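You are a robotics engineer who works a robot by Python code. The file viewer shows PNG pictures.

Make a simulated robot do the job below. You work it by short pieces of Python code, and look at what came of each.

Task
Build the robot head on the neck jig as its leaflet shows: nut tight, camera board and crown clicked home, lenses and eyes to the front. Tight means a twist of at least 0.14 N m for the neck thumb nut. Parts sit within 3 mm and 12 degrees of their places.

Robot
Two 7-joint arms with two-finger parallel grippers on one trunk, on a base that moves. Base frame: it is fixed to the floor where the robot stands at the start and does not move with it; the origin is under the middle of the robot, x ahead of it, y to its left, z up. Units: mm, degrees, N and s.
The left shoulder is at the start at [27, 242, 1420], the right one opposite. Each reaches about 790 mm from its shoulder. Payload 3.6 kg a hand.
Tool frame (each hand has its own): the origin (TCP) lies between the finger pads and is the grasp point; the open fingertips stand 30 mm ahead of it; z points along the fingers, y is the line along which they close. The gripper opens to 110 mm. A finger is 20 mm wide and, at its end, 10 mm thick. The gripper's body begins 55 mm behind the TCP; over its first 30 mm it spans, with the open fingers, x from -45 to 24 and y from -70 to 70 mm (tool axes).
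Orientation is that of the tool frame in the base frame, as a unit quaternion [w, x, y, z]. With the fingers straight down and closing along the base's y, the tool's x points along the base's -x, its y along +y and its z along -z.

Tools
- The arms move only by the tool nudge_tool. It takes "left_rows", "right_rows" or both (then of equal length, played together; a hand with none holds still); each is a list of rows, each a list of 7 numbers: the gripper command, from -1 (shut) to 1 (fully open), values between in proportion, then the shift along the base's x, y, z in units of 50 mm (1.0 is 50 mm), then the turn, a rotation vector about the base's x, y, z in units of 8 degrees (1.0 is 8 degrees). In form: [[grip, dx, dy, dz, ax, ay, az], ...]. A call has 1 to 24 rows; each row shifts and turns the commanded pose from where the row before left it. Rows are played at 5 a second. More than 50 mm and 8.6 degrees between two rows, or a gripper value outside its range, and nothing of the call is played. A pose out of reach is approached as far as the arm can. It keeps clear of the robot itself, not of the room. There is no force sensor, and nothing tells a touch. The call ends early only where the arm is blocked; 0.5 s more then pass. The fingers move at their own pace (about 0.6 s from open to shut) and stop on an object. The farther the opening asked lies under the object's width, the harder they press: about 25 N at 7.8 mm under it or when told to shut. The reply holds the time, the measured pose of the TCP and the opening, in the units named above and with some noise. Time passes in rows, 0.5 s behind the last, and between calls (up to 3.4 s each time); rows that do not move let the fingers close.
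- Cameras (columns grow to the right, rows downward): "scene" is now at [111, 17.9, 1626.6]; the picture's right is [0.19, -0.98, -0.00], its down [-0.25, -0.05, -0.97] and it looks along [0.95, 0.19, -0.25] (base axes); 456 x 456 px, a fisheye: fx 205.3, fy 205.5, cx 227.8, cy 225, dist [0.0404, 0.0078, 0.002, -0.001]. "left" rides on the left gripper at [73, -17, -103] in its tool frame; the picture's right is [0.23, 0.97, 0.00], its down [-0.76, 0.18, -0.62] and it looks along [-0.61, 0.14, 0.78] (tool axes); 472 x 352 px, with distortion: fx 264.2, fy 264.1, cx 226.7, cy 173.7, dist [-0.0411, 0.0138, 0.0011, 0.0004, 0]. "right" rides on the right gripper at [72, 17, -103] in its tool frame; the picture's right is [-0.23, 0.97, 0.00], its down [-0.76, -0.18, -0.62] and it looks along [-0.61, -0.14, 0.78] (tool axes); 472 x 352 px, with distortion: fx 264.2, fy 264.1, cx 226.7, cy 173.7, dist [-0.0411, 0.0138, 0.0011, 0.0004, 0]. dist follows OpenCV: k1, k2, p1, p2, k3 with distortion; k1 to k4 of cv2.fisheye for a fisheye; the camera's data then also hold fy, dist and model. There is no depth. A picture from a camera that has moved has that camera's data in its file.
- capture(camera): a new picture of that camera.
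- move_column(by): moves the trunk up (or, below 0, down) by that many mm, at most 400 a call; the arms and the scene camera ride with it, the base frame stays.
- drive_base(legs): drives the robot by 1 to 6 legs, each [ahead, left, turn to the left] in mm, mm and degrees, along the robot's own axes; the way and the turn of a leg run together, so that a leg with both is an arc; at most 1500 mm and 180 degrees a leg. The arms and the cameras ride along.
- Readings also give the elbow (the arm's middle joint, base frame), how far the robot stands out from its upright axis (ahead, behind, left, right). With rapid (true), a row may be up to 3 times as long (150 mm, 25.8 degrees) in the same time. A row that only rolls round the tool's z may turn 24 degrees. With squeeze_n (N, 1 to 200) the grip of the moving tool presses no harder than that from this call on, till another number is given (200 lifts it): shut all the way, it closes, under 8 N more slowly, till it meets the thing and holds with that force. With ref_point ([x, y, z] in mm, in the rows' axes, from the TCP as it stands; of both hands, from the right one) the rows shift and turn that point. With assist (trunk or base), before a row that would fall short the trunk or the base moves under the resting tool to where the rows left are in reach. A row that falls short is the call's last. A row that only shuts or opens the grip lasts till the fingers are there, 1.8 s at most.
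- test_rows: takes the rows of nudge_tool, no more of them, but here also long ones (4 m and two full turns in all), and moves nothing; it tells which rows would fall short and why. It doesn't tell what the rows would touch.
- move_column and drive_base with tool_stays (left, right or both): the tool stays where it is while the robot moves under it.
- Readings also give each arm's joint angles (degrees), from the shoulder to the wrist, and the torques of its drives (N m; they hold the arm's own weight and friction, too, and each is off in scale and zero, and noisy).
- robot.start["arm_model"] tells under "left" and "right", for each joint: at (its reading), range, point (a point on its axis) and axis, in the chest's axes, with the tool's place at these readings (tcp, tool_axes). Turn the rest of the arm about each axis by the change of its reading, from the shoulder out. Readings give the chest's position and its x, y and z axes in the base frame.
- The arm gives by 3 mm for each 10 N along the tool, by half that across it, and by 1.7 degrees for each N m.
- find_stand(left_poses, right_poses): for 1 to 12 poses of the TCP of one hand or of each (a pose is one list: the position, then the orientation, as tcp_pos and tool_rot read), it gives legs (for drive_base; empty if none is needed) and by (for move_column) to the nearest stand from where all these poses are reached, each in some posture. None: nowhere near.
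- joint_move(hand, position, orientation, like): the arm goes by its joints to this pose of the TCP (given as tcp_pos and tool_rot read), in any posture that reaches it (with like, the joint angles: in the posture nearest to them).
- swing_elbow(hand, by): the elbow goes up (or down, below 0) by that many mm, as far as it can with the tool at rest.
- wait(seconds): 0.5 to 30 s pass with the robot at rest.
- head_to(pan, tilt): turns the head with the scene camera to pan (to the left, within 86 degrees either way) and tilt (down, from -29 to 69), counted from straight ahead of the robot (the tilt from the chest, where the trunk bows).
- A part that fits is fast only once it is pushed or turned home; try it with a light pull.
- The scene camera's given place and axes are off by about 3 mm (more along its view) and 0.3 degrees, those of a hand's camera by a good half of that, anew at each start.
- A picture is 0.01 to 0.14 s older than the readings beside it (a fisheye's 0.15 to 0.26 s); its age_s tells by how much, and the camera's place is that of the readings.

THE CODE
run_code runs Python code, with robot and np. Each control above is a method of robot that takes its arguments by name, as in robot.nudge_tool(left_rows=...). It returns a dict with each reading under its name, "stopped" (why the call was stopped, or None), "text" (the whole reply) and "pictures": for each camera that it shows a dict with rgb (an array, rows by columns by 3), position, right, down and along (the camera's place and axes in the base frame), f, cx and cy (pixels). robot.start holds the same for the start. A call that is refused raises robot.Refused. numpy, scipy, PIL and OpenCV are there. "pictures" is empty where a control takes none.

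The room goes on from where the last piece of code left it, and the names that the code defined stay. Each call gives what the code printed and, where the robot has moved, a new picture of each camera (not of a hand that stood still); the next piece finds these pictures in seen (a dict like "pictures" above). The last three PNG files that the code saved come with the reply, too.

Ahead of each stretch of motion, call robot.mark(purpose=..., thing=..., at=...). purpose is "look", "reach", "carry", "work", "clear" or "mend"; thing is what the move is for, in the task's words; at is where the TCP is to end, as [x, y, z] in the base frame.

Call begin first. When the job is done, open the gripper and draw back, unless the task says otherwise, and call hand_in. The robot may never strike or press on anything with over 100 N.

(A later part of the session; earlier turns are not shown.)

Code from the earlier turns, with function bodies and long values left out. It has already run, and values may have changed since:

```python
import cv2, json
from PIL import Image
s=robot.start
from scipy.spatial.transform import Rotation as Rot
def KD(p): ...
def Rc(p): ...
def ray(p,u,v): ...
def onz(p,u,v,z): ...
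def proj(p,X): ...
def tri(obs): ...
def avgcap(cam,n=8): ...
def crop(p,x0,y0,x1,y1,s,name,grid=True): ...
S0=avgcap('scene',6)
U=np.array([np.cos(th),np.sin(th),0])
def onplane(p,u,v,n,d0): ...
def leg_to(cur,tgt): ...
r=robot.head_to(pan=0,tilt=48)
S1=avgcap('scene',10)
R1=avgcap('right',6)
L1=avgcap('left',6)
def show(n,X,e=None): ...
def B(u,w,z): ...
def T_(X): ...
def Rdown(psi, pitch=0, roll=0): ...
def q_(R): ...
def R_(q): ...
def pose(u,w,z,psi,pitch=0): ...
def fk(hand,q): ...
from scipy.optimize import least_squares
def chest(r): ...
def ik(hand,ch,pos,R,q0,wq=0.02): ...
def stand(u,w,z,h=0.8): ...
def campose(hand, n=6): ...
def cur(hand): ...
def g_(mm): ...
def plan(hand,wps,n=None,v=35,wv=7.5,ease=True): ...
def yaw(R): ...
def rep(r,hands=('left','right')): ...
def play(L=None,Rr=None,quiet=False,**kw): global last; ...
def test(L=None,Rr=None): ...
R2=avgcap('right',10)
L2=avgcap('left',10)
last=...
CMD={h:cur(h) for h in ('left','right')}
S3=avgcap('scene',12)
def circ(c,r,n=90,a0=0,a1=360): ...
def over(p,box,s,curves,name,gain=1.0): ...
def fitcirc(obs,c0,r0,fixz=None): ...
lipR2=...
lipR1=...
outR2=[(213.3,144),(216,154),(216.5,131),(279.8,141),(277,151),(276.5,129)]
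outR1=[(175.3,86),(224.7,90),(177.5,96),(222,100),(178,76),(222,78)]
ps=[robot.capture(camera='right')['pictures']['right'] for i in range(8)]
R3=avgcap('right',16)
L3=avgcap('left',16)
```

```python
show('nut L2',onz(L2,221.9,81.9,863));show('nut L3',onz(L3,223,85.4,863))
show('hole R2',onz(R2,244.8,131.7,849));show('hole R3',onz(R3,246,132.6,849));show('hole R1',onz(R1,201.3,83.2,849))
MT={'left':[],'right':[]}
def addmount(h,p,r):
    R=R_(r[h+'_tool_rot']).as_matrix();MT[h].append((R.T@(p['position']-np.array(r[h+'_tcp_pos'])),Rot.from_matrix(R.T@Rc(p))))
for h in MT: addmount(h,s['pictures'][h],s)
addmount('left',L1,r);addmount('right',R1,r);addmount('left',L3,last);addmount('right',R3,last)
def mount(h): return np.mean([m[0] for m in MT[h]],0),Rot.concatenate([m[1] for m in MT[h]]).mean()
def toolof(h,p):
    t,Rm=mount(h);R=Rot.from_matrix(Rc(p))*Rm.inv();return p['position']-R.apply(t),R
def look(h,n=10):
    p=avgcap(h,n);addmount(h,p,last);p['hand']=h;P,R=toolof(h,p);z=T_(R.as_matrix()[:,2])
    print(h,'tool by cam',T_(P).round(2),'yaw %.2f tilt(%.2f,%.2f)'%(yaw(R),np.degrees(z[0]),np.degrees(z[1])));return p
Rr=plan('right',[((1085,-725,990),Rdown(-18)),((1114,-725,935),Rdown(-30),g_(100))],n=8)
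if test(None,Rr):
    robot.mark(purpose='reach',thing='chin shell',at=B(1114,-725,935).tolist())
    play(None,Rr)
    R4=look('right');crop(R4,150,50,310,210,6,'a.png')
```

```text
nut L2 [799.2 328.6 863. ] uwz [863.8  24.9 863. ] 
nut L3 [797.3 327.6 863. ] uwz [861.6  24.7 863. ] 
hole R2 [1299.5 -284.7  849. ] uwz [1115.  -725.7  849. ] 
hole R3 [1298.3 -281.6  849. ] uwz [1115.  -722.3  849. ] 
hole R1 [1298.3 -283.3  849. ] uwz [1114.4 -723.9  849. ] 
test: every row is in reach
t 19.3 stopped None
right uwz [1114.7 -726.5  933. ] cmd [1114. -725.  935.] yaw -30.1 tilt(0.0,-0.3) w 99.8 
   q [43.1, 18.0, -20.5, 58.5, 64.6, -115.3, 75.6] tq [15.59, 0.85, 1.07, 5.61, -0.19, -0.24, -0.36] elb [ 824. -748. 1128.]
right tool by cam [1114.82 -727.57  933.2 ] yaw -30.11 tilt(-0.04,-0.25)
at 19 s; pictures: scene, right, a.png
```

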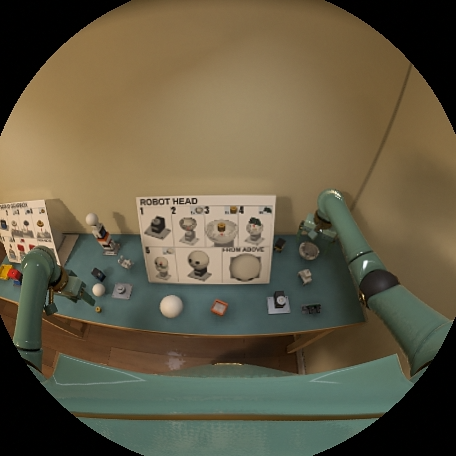

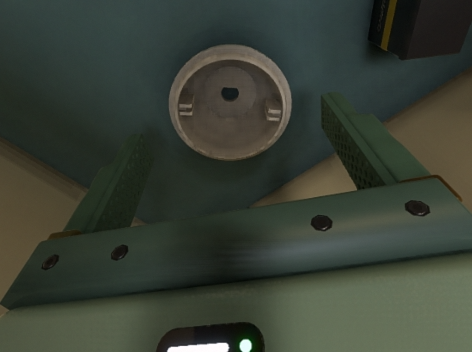

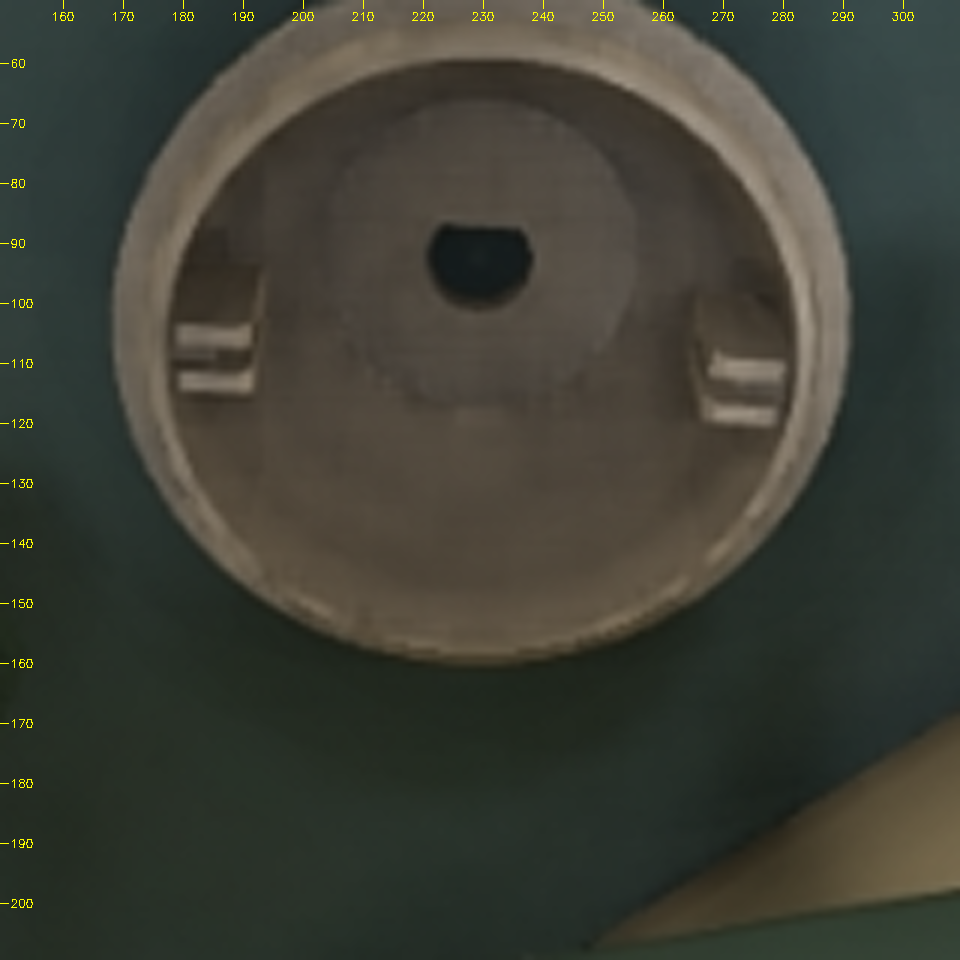

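```python
rs=[]
for i in range(8):
    w=robot.wait(seconds=0.5);p=robot.capture(camera='right')['pictures']['right'];rs.append((w,p))
    R=R_(w['right_tool_rot']);P,Rc_=toolof('right',p)
    t,Rm,_=fk('right',w['right_joint angles']);cp,cR=chest(w)
    print(w['t'],T_(w['right_tcp_pos']),T_(P),round(yaw(R),2),round(yaw(Rc_),2),np.degrees(T_(R.as_matrix()[:,2])[:2]),np.degrees(T_(Rc_.as_matrix()[:,2])[:2]),'fk',T_(cR@t+cp),w['robot x, y, heading'],w['right_joint torques'][-1])
g0=cv2.cvtColor(rs[0][1]['rgb'],cv2.COLOR_RGB2GRAY).astype(np.float32)[30:170,150:310]
print([np.round(cv2.phaseCorrelate(g0,cv2.cvtColor(p['rgb'],cv2.COLOR_RGB2GRAY).astype(np.float32)[30:170,150:310])[0],2) for w,p in rs])
```

```text
19.8 [1114.54 -726.25  932.9 ] [1114.57 -727.42  933.09] -30.1 -30.1 [ 0.01 -0.26] [-0.02 -0.23] fk [1113.75 -726.12  933.65] [683.8, -193.0, 21.0] -0.37
20.3 [1114.51 -726.34  932.9 ] [1114.56 -727.42  933.09] -30.1 -30.1 [ 0.01 -0.26] [-0.03 -0.23] fk [1113.67 -726.08  933.68] [683.8, -193.0, 21.0] -0.32
20.8 [1114.51 -726.34  933.  ] [1114.57 -727.42  933.19] -30.1 -30.1 [ 0.01 -0.26] [-0.02 -0.23] fk [1113.67 -726.08  933.68] [683.8, -193.0, 21.0] -0.36
21.4 [1114.51 -726.34  933.  ] [1114.57 -727.42  933.09] -30.1 -30.1 [ 0.01 -0.26] [-0.02 -0.23] fk [1113.67 -726.08  933.68] [683.8, -193.0, 21.0] -0.45
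21.9 [1114.51 -726.34  933.  ] [1114.66 -727.46  933.09] -30.1 -30.1 [ 0.01 -0.26] [-0.02 -0.23] fk [1113.67 -726.08  933.68] [683.8, -193.0, 21.0] -0.4
22.4 [1114.51 -726.34  932.9 ] [1114.57 -727.42  933.09] -30.1 -30.1 [ 0.01 -0.26] [-0.02 -0.23] fk [1113.67 -726.08  933.68] [683.8, -193.0, 21.0] -0.37
22.9 [1114.51 -726.34  932.9 ] [1114.57 -727.42  933.09] -30.1 -30.1 [ 0.01 -0.26] [-0.02 -0.23] fk [1113.67 -726.08  933.68] [683.8, -193.0, 21.0] -0.46
23.4 [1114.51 -726.34  933.  ] [1114.66 -727.46  933.09] -30.1 -30.1 [ 0.01 -0.26] [-0.02 -0.23] fk [1113.67 -726.08  933.68] [683.8, -193.0, 21.0] -0.43
[array([0., 0.]), array([ 0.06, -0.03]), array([ 0.07, -0.07]), array([ 0.08, -0.05]), array([ 0.09, -0.06]), array([ 0.08, -0.05]), array([ 0.09, -0.06]), array([ 0.09, -0.05])]
at 23 s; pictures: scene
```

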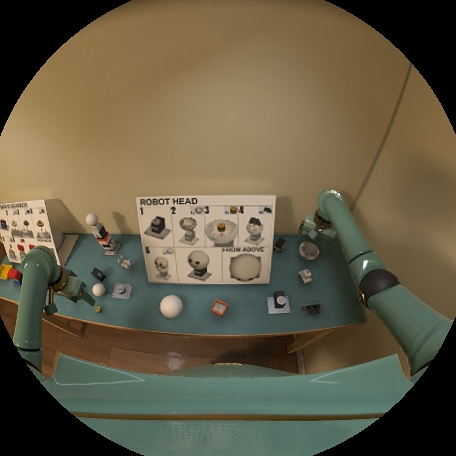

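```python
R4=look('right',12)
show('hole',*tri([(R3,246,132.6),(R4,229.6,93)]))
show('slotA',*tri([(R3,227.6,134.3),(R4,185.3,109.2)]))
show('slotB',*tri([(R3,266,156.7),(R4,273.3,114.8)]))
lip3=[(249,121.7),(262,124.5),(271,131.5),(275.4,143),(272,155),(263,163.7),(246,168.5),(231,165.3),(222.3,157),(219.7,146),(223.5,134),(233.5,125.5)]
lip4=[(230,59.3),(250,62.5),(268,74),(279,90),(282.3,105),(279.5,122),(268,140),(230,157),(204,150),(185,132),(177.4,105),(181,88),(192,73),(210,62.5)]
print(fitcirc([(R3,lip3),(R4,lip4)],(1112,-724,882),33))
print(fitcirc([(R3,[(214.7,146),(280.7,142),(217,155),(278,152),(217,134),(278,131)]),(R4,[(168,102),(291.3,104),(171,120),(288,122),(171,85),(288.5,87)])],(1112,-724,876),39))
over(R4,(155,35,305,170),7,[circ((1115,-724,881),32.5),circ((1115,-724,875),39),circ((1115,-724,849),6,30),circ((1115,-724,849),18,50)],'a.png',1.6)
```

```text
right tool by cam [1114.66 -727.27  933.07] yaw -30.10 tilt(-0.02,-0.23)
hole [1296.9 -283.2  854.7] uwz [1113.  -723.3  854.7] [array([-0.8,  1.1]), array([ 0.4, -2.5])]
slotA [1284.7 -308.   885.5] uwz [1092.9 -742.2  885.5] [array([-0.7,  1.2]), array([ 0.1, -2.6])]
slotB [1307.4 -259.   888.3] uwz [1131.5 -704.4  888.3] [array([-0.7,  1.2]), array([ 0.3, -2.8])]
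(array([1113.08, -723.74,  887.  ,   32.08]), np.float64(1.2050508587920754))
(array([1111.48, -722.25,  885.83,   37.79]), np.float64(0.631802057876906))
at 23 s; pictures: a.png
```

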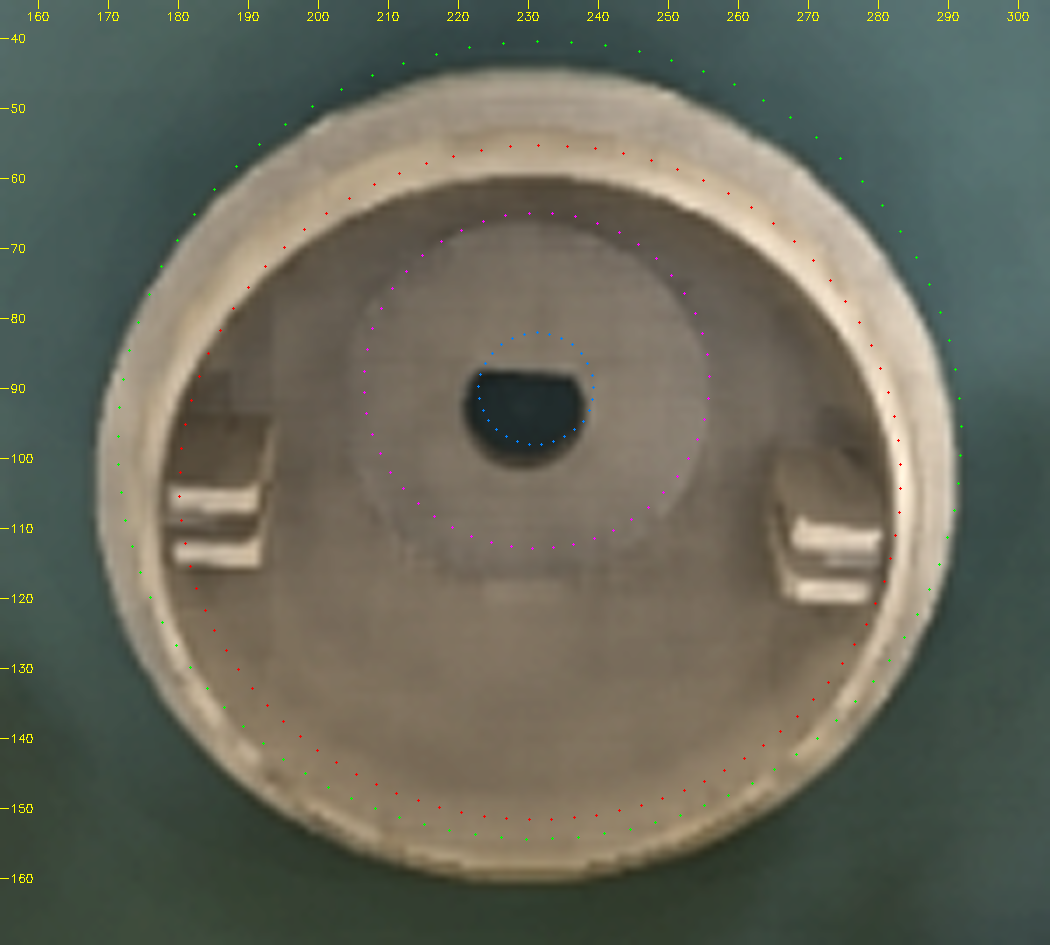

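```python
def sync(*hs):
    for h in hs: CMD[h]=cur(h)
sync('right')
Rr=plan('right',[((1115.3,-724.3,890),Rdown(-30),g_(94))],n=4)
robot.mark(purpose='reach',thing='chin shell',at=B(1115.3,-724.3,890).tolist())
play(None,Rr)
R5=look('right');crop(R5,120,40,340,215,5,'a.png')
play(None,[[-1,0,0,0,0,0,0]],squeeze_n=22)
R6=look('right');crop(R6,120,40,340,215,5,'b.png')
```

```text
t 24.6 stopped None
right uwz [1114.  -723.4  891. ] cmd [1115.3 -724.3  890. ] yaw -30.1 tilt(-0.1,0.2) w 95.0 
   q [43.9, 16.4, -22.9, 48.8, 59.5, -103.4, 67.9] tq [15.03, 2.02, 1.0, 5.13, -0.08, -0.07, -0.44] elb [ 831. -737. 1132.]
right tool by cam [1115.03 -722.93  891.6 ] yaw -29.94 tilt(-0.11,0.16)
t 26.0 stopped None
right uwz [1113.6 -723.4  890.7] cmd [1115.3 -724.3  890. ] yaw -30.0 tilt(0.1,0.2) w 73.6 
   q [43.7, 16.5, -22.9, 49.1, 59.4, -103.2, 67.9] tq [15.23, 0.97, 0.68, 4.49, -0.09, -0.21, -0.35] elb [ 832. -740. 1131.]
right tool by cam [1115.27 -722.5   890.23] yaw -30.00 tilt(-0.01,0.20)
at 26 s; pictures: scene, right, a.png, b.png
```

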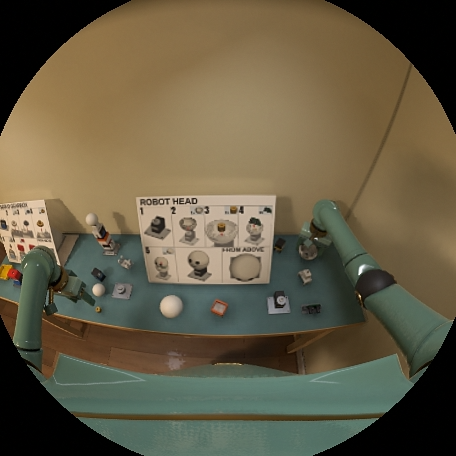

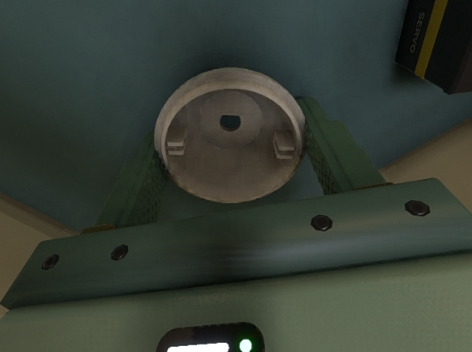

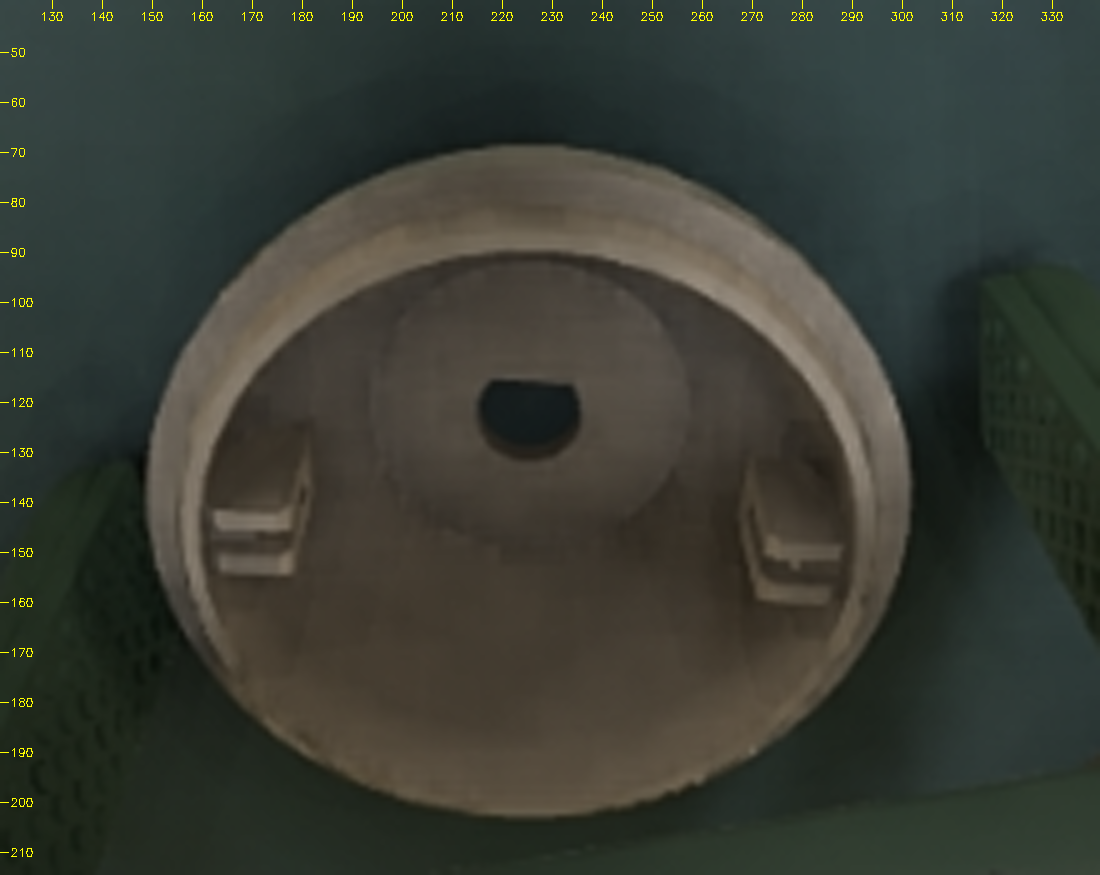

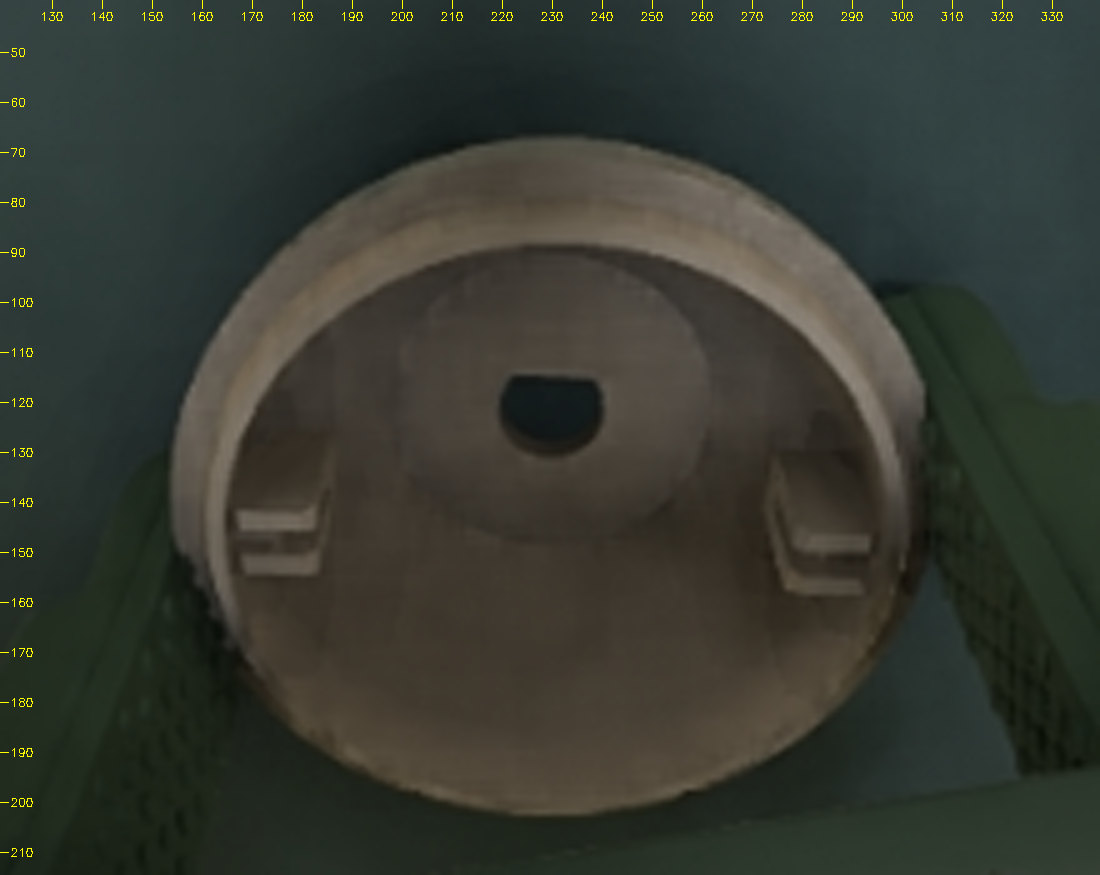

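```python
def elb(h,wps):
    q=np.array(last[h+'_joint angles'])
    for w in wps:
        q,e,el=ik(h,chest(last),B(*w[0]),w[1],q);print('  ',w[0],q.round(),round(e,1),el.round())
sync('right')
wps=[((1108,-722,945),Rdown(-27)),((1040,-700,968),Rdown(-8)),((935,-660,968),Rdown(15.6))]
elb('right',wps+[((914,-584,968),Rdown(15.6))])
Rr=plan('right',wps,n=11)
if test(None,Rr):
    robot.mark(purpose='carry',thing='chin shell to the neck jig',at=B(935,-660,968).tolist())
    play(None,Rr)
    R7=look('right');S4=avgcap('scene',8)
    crop(R7,140,0,400,215,5,'a.png');crop(S4,250,240,350,330,10,'b.png')
```

```text
(1108, -722, 945) [  40.    5.    4.   63.   46. -125.   65.] 0.0 [ 821. -693. 1111.]
   (1040, -700, 968) [  27.   -1.    8.   89.   58. -150.   62.] 0.0 [ 767. -662. 1069.]
   (935, -660, 968) [  11.  -18.   13.  115.   51. -162.   36.] 0.1 [ 681. -573. 1049.]
   (914, -584, 968) [   4.  -20.   -1.  117.   50. -162.   48.] 0.1 [ 648. -555. 1048.]
test: every row is in reach
t 28.5 stopped None
right uwz [ 934.  -659.3  967.6] cmd [ 935. -660.  968.] yaw 15.6 tilt(0.2,-0.2) w 73.6 
   q [17.1, 32.3, -27.4, 115.4, 92.3, -141.4, 77.6] tq [9.26, 2.73, 2.87, 4.37, -0.08, -0.05, -0.45] elb [ 704. -818. 1081.]
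right tool by cam [ 934.82 -659.28  968.29] yaw 15.51 tilt(0.22,-0.19)
at 28 s; pictures: scene, right, a.png, b.png
```

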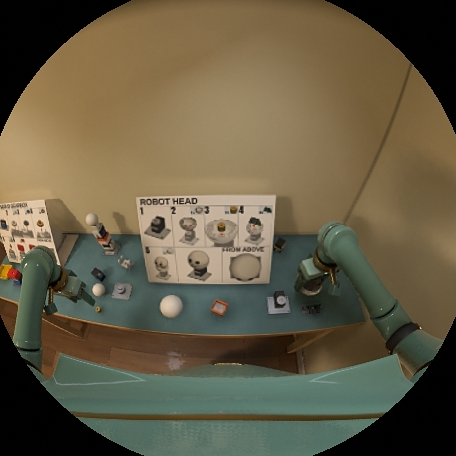

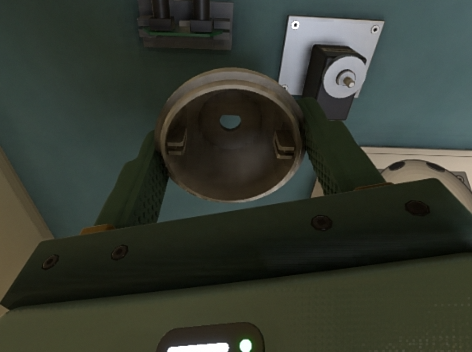

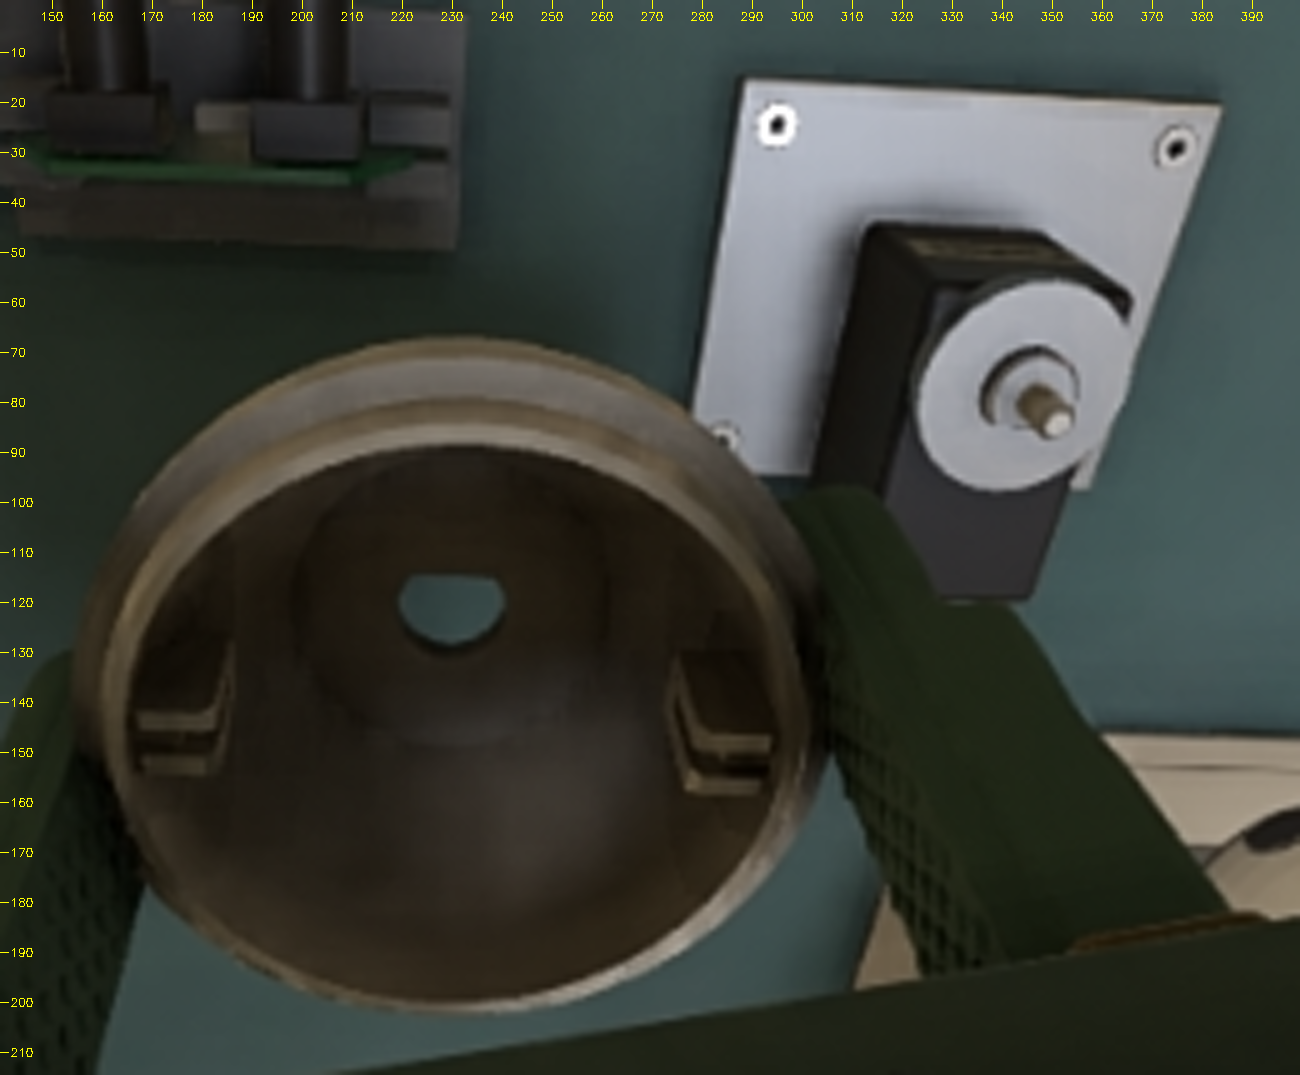

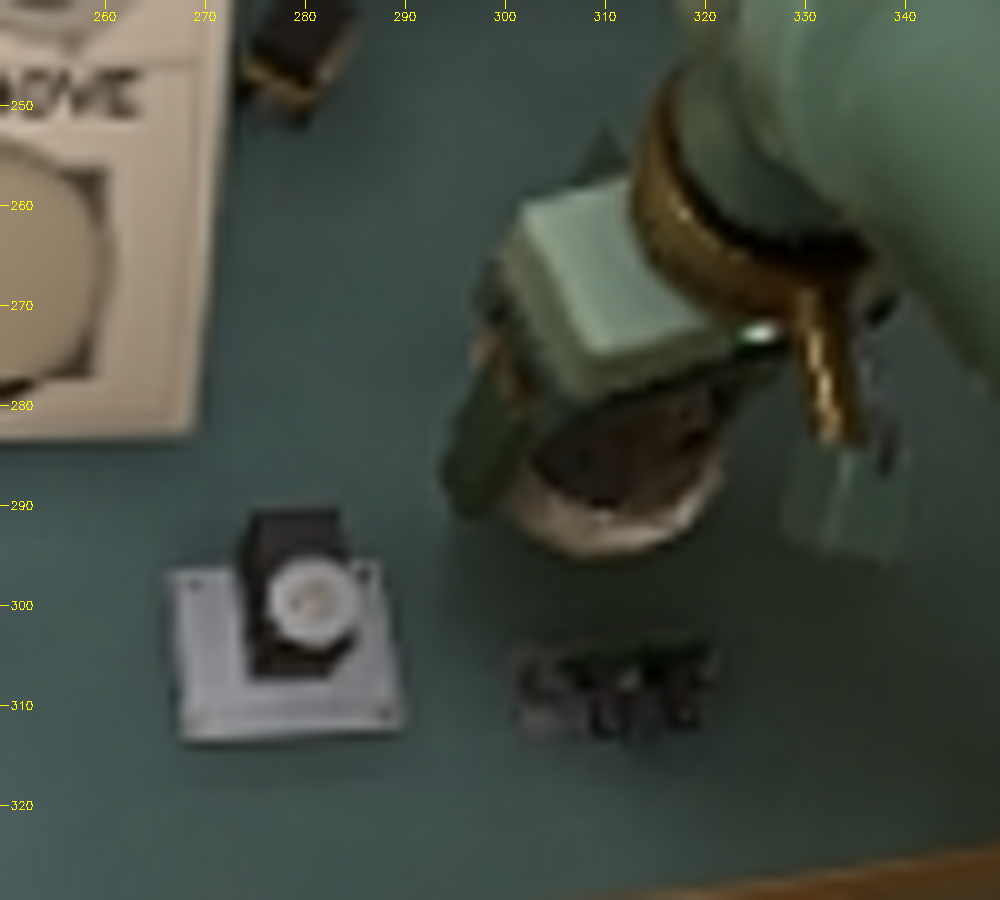

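```python
R7=look('right',30)
def stretch(p,box,s,name,lo=None,hi=None,gamma=1):
    x0,y0,x1,y1=box;im=p['rgb'].astype(float);c=im[y0:y1,x0:x1]
    lo=np.percentile(c,1) if lo is None else lo;hi=np.percentile(c,99.5) if hi is None else hi
    q=(np.clip((im-lo)/(hi-lo),0,1)**gamma*255).astype(np.uint8);return crop(q,*box,s,name)
print(R7['rgb'][75:95:2,340])
stretch(R7,(318,50,372,104),18,'a.png',110,190)
stretch(R7,(130,0,240,55),12,'b.png',gamma=.7)
stretch(S0,(295,283,320,303),40,'c.png')
```

```text
right tool by cam [ 934.72 -659.28  968.21] yaw 15.51 tilt(0.22,-0.19)
[[ 85  83  81]
 [127 127 128]
 [129 129 133]
 [132 132 136]
 [136 137 141]
 [150 152 158]
 [151 153 159]
 [154 155 161]
 [154 155 160]
 [156 156 160]]
at 28 s; pictures: a.png, b.png, c.png
```

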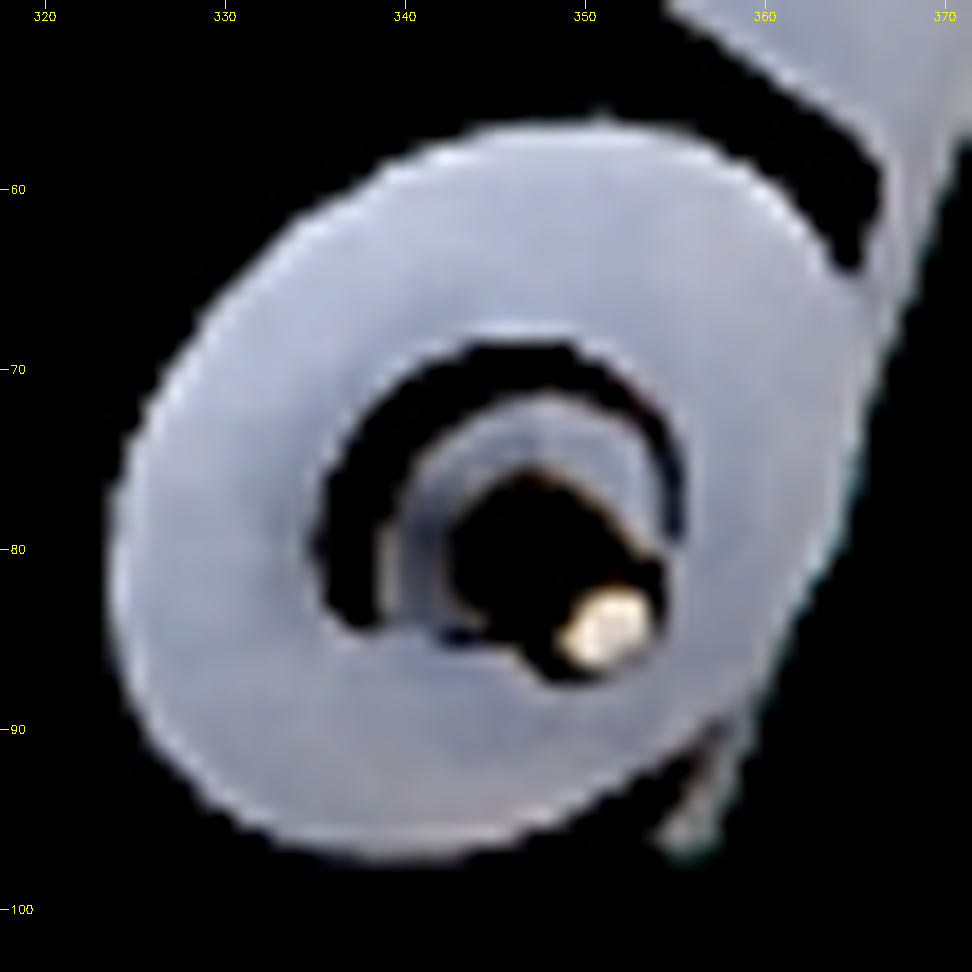

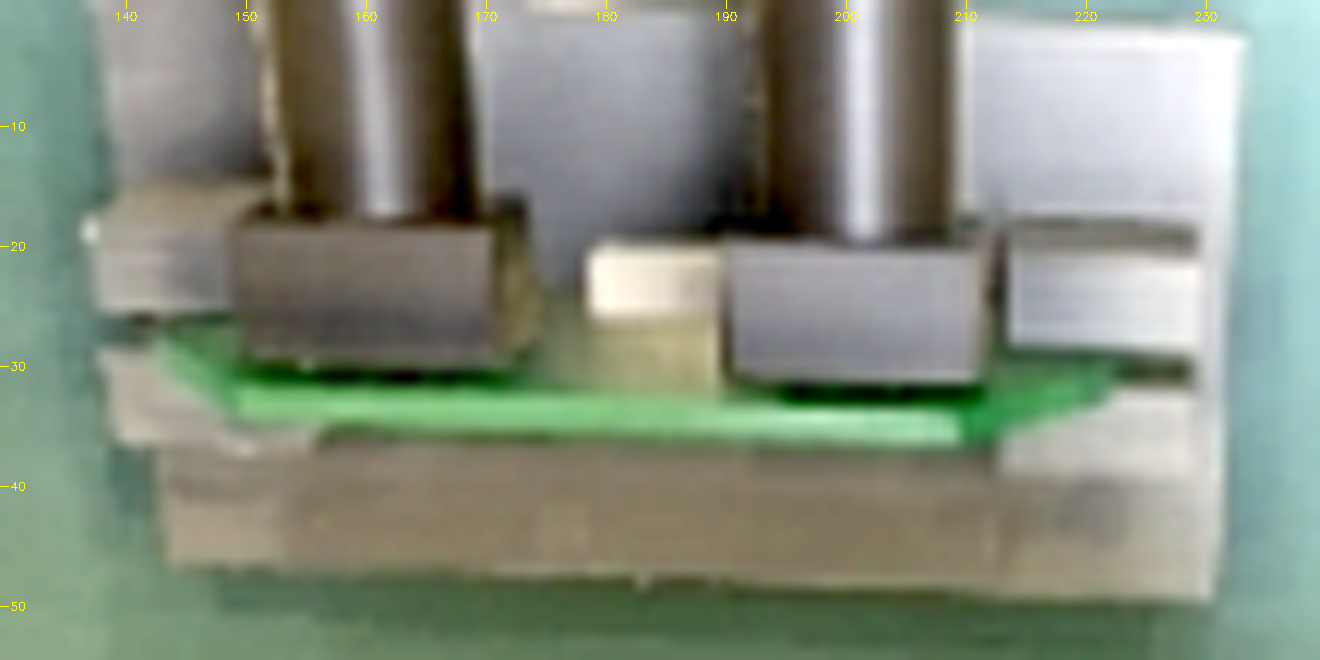

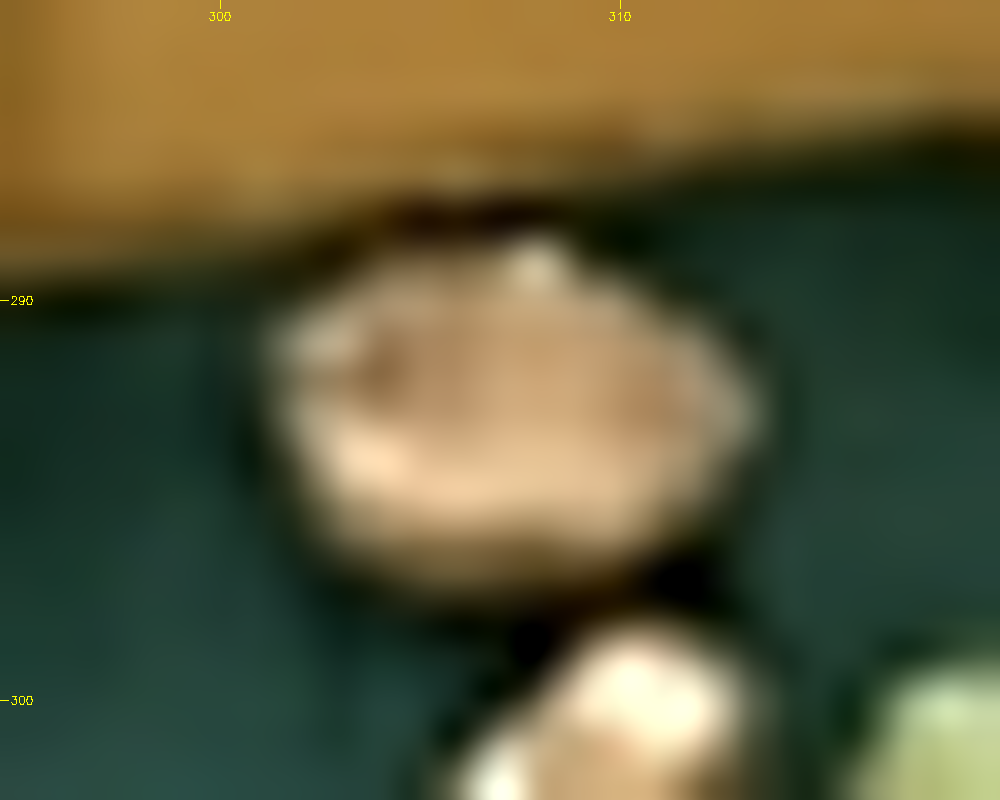

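```python
def ik6(hand,ch,pos,R,q0,j6):
    cp,cR=ch; p=cR.T@(np.array(pos)-cp); Rm=cR.T@R.as_matrix()
    def f(q):
        t,Rr,_=fk(hand,q);return np.r_[t-p,200*Rot.from_matrix(Rr@Rm.T).as_rotvec(),q[5]-j6]
    o=least_squares(f,q0);t,Rr,P=fk(hand,o.x);return o.x.round(),round(np.linalg.norm(o.fun),1),T_(cR@P[3]+cp).round()
q=np.array(last['right_joint angles'])
for p in [(934,-659,968),(914,-584,968),(885,-584,968),(914,-584,938),(900,-620,968),(875,-700,940),(875,-700,900)]:
    print(p,[ik6('right',chest(last),B(*p),Rdown(15.6),q,j6)[2] for j6 in (-135,-141,-150,-160)])
show('horn',*tri([(R7,344.2,76.6),(S3,280.8,299.7)]))
for uv,us in [((288.5,15.3),(289.6,312.3)),((383.8,20.8),(267.6,313.6))]: show('plate',*tri([(R7,*uv),(S3,*us)]))
hornR7=[(350,56.5),(342,58),(333,63),(326.5,70),(323.5,80),(325,89),(331,95),(340,97.2),(350,94),(358,88.5),(364,78),(365,68),(359,59)]
for z in (888,893,898): print(z,fitcirc([(R7,hornR7)],(914,-584,z),14,z))
```

```text
(934, -659, 968) [array([ 712., -835., 1098.]), array([ 704., -818., 1084.]), array([ 693., -791., 1066.]), array([ 685., -760., 1051.])]
(914, -584, 968) [array([ 744., -811., 1098.]), array([ 732., -797., 1084.]), array([ 715., -773., 1066.]), array([ 699., -746., 1051.])]
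(885, -584, 968) [array([ 731., -822., 1098.]), array([ 718., -808., 1084.]), array([ 699., -786., 1066.]), array([ 682., -760., 1051.])]
(914, -584, 938) [array([ 714., -786., 1071.]), array([ 699., -764., 1057.]), array([ 676., -722., 1039.]), array([ 652., -651., 1029.])]
(900, -620, 968) [array([ 714., -834., 1098.]), array([ 703., -818., 1084.]), array([ 688., -794., 1066.]), array([ 674., -766., 1051.])]
(875, -700, 940) [array([ 621., -827., 1073.]), array([ 613., -801., 1059.]), array([ 605., -756., 1040.]), array([ 608., -662., 1026.])]
(875, -700, 900) [array([ 593., -741., 1036.]), array([ 596., -660., 1026.]), array([ 600., -660., 1026.]), array([ 605., -661., 1026.])]
horn [1060.4 -222.8  898.5] uwz [ 913.2 -583.3  898.5] [array([ 0.2, -2.5]), array([-0.1, -0.5])]
plate [1045.8 -265.6  855.8] uwz [ 884.5 -618.1  855.8] [array([-0.7, -3.7]), array([-0.3, -0.7])]
plate [1020.9 -198.2  852.8] uwz [ 885.  -546.3  852.8] [array([ 0., -3.]), array([-0.2, -0.6])]
888 (array([ 918.86, -577.99,  888.  ,   14.22]), np.float64(0.13215737791638837))
893 (array([ 917.29, -580.26,  893.  ,   13.84]), np.float64(0.12857587715984803))
898 (array([ 915.71, -582.53,  898.  ,   13.45]), np.float64(0.12499437640331917))
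at 28 s; pictures: none, as the robot has not moved
```

```python
sync('right')
wps=[((905,-612,964),Rdown(75)),((888,-594,962),Rdown(135)),((880,-588,962),Rdown(195.6))]
Rr=plan('right',wps,n=23,ease=False)
if test(None,Rr):
    robot.mark(purpose='carry',thing='chin shell to the neck jig',at=B(880,-588,962).tolist())
    play(None,Rr)
    R8=look('right',16)
    crop(R8,140,0,330,170,6,'a.png')
```

```text
test: every row is in reach
t 33.5 stopped None
right uwz [ 881.1 -587.8  962.4] cmd [ 880. -588.  962.] yaw -164.4 tilt(0.2,-0.5) w 73.6 
   q [18.2, 30.9, -42.6, 123.1, 90.5, -141.9, -85.8] tq [7.76, 1.46, 2.67, 4.91, -0.13, -0.09, -0.4] elb [ 705. -805. 1079.]
right tool by cam [ 882.75 -588.07  963.22] yaw -164.30 tilt(0.13,-0.36)
at 33 s; pictures: scene, right, a.png
```

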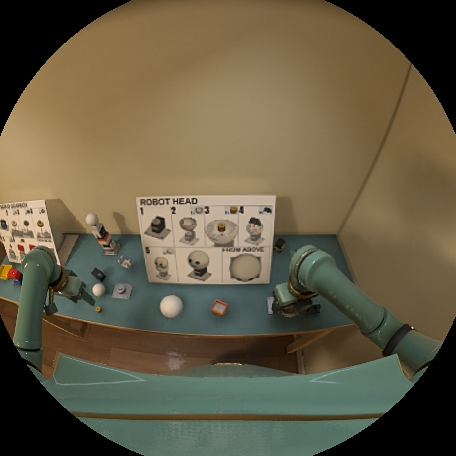

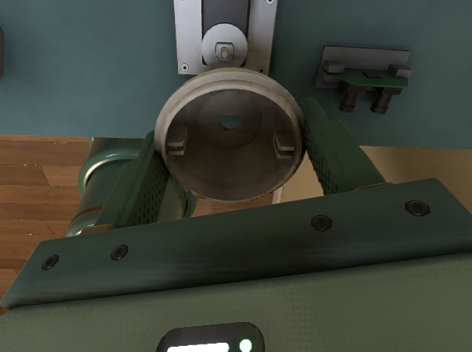

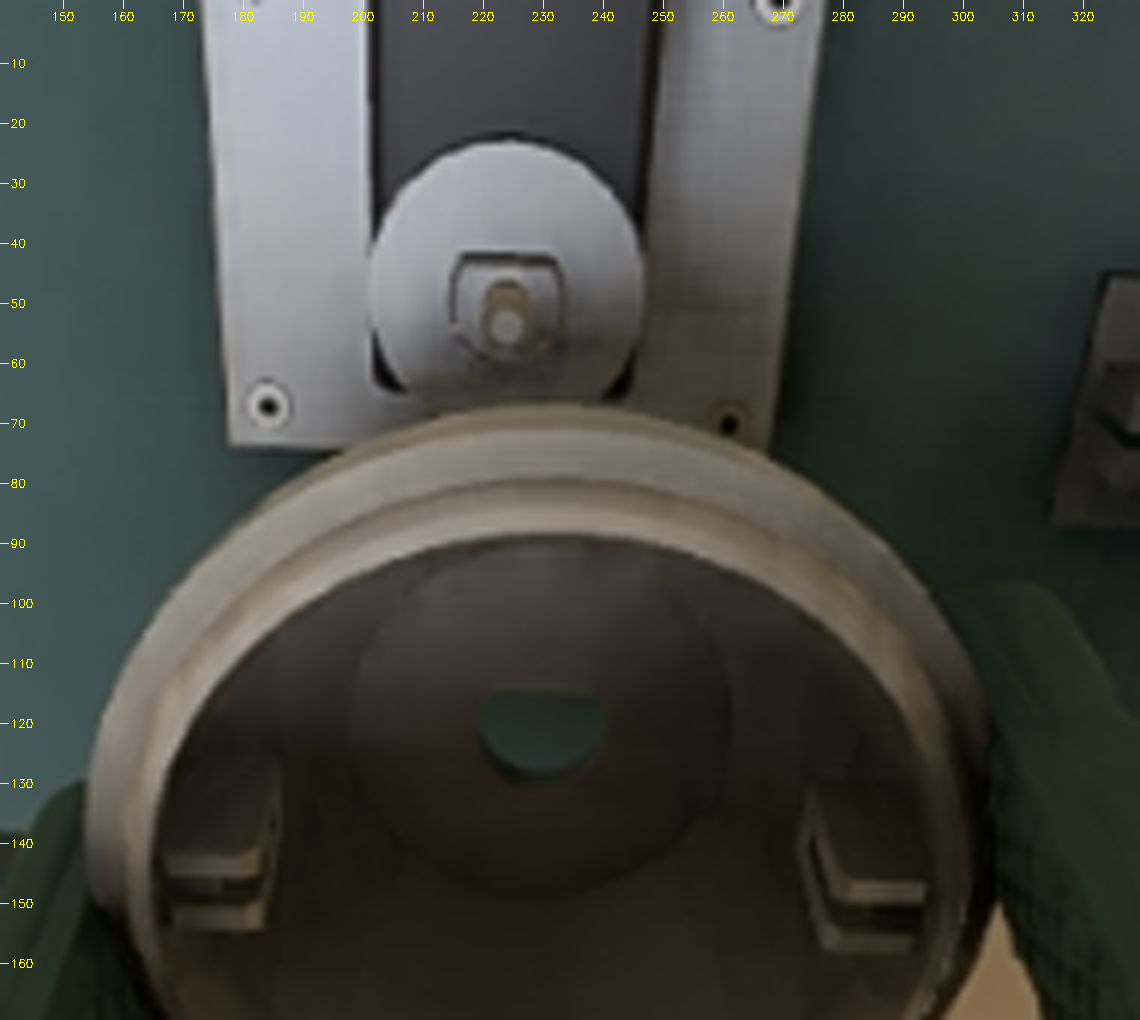

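```python
stretch(R8,(195,15,255,75),16,'a.png')
stretch(R8,(305,35,420,125),10,'b.png',gamma=.7)
stretch(R8,(155,100,305,170),9,'c.png',gamma=.7)
def blob(p,u,v,r=3,dark=True):
    g=p['rgb'].astype(float).mean(2)
    for it in range(3):
        yy,xx=np.mgrid[0:g.shape[0],0:g.shape[1]];m=np.hypot(xx-u,yy-v)<=r
        a=g[m];w=(np.percentile(a,70)-a) if dark else (a-np.percentile(a,30));w=np.clip(w,0,None)**2
        u,v=(xx[m]*w).sum()/w.sum(),(yy[m]*w).sum()/w.sum()
    return round(u,2),round(v,2)
print(blob(R7,295,24.5),blob(R7,375,29.3),blob(R7,284,87.5,2),blob(R8,184,67.2),blob(R8,261,70.2),blob(R7,351,84.3,3,False),blob(R8,224,53.8,3,False))
```

```text
(np.float64(294.99), np.float64(24.52)) (np.float64(374.78), np.float64(29.31)) (np.float64(283.86), np.float64(88.08)) (np.float64(184.3), np.float64(67.35)) (np.float64(261.01), np.float64(70.38)) (np.float64(351.35), np.float64(84.41)) (np.float64(223.98), np.float64(52.81))
at 33 s; pictures: a.png, b.png, c.png
```

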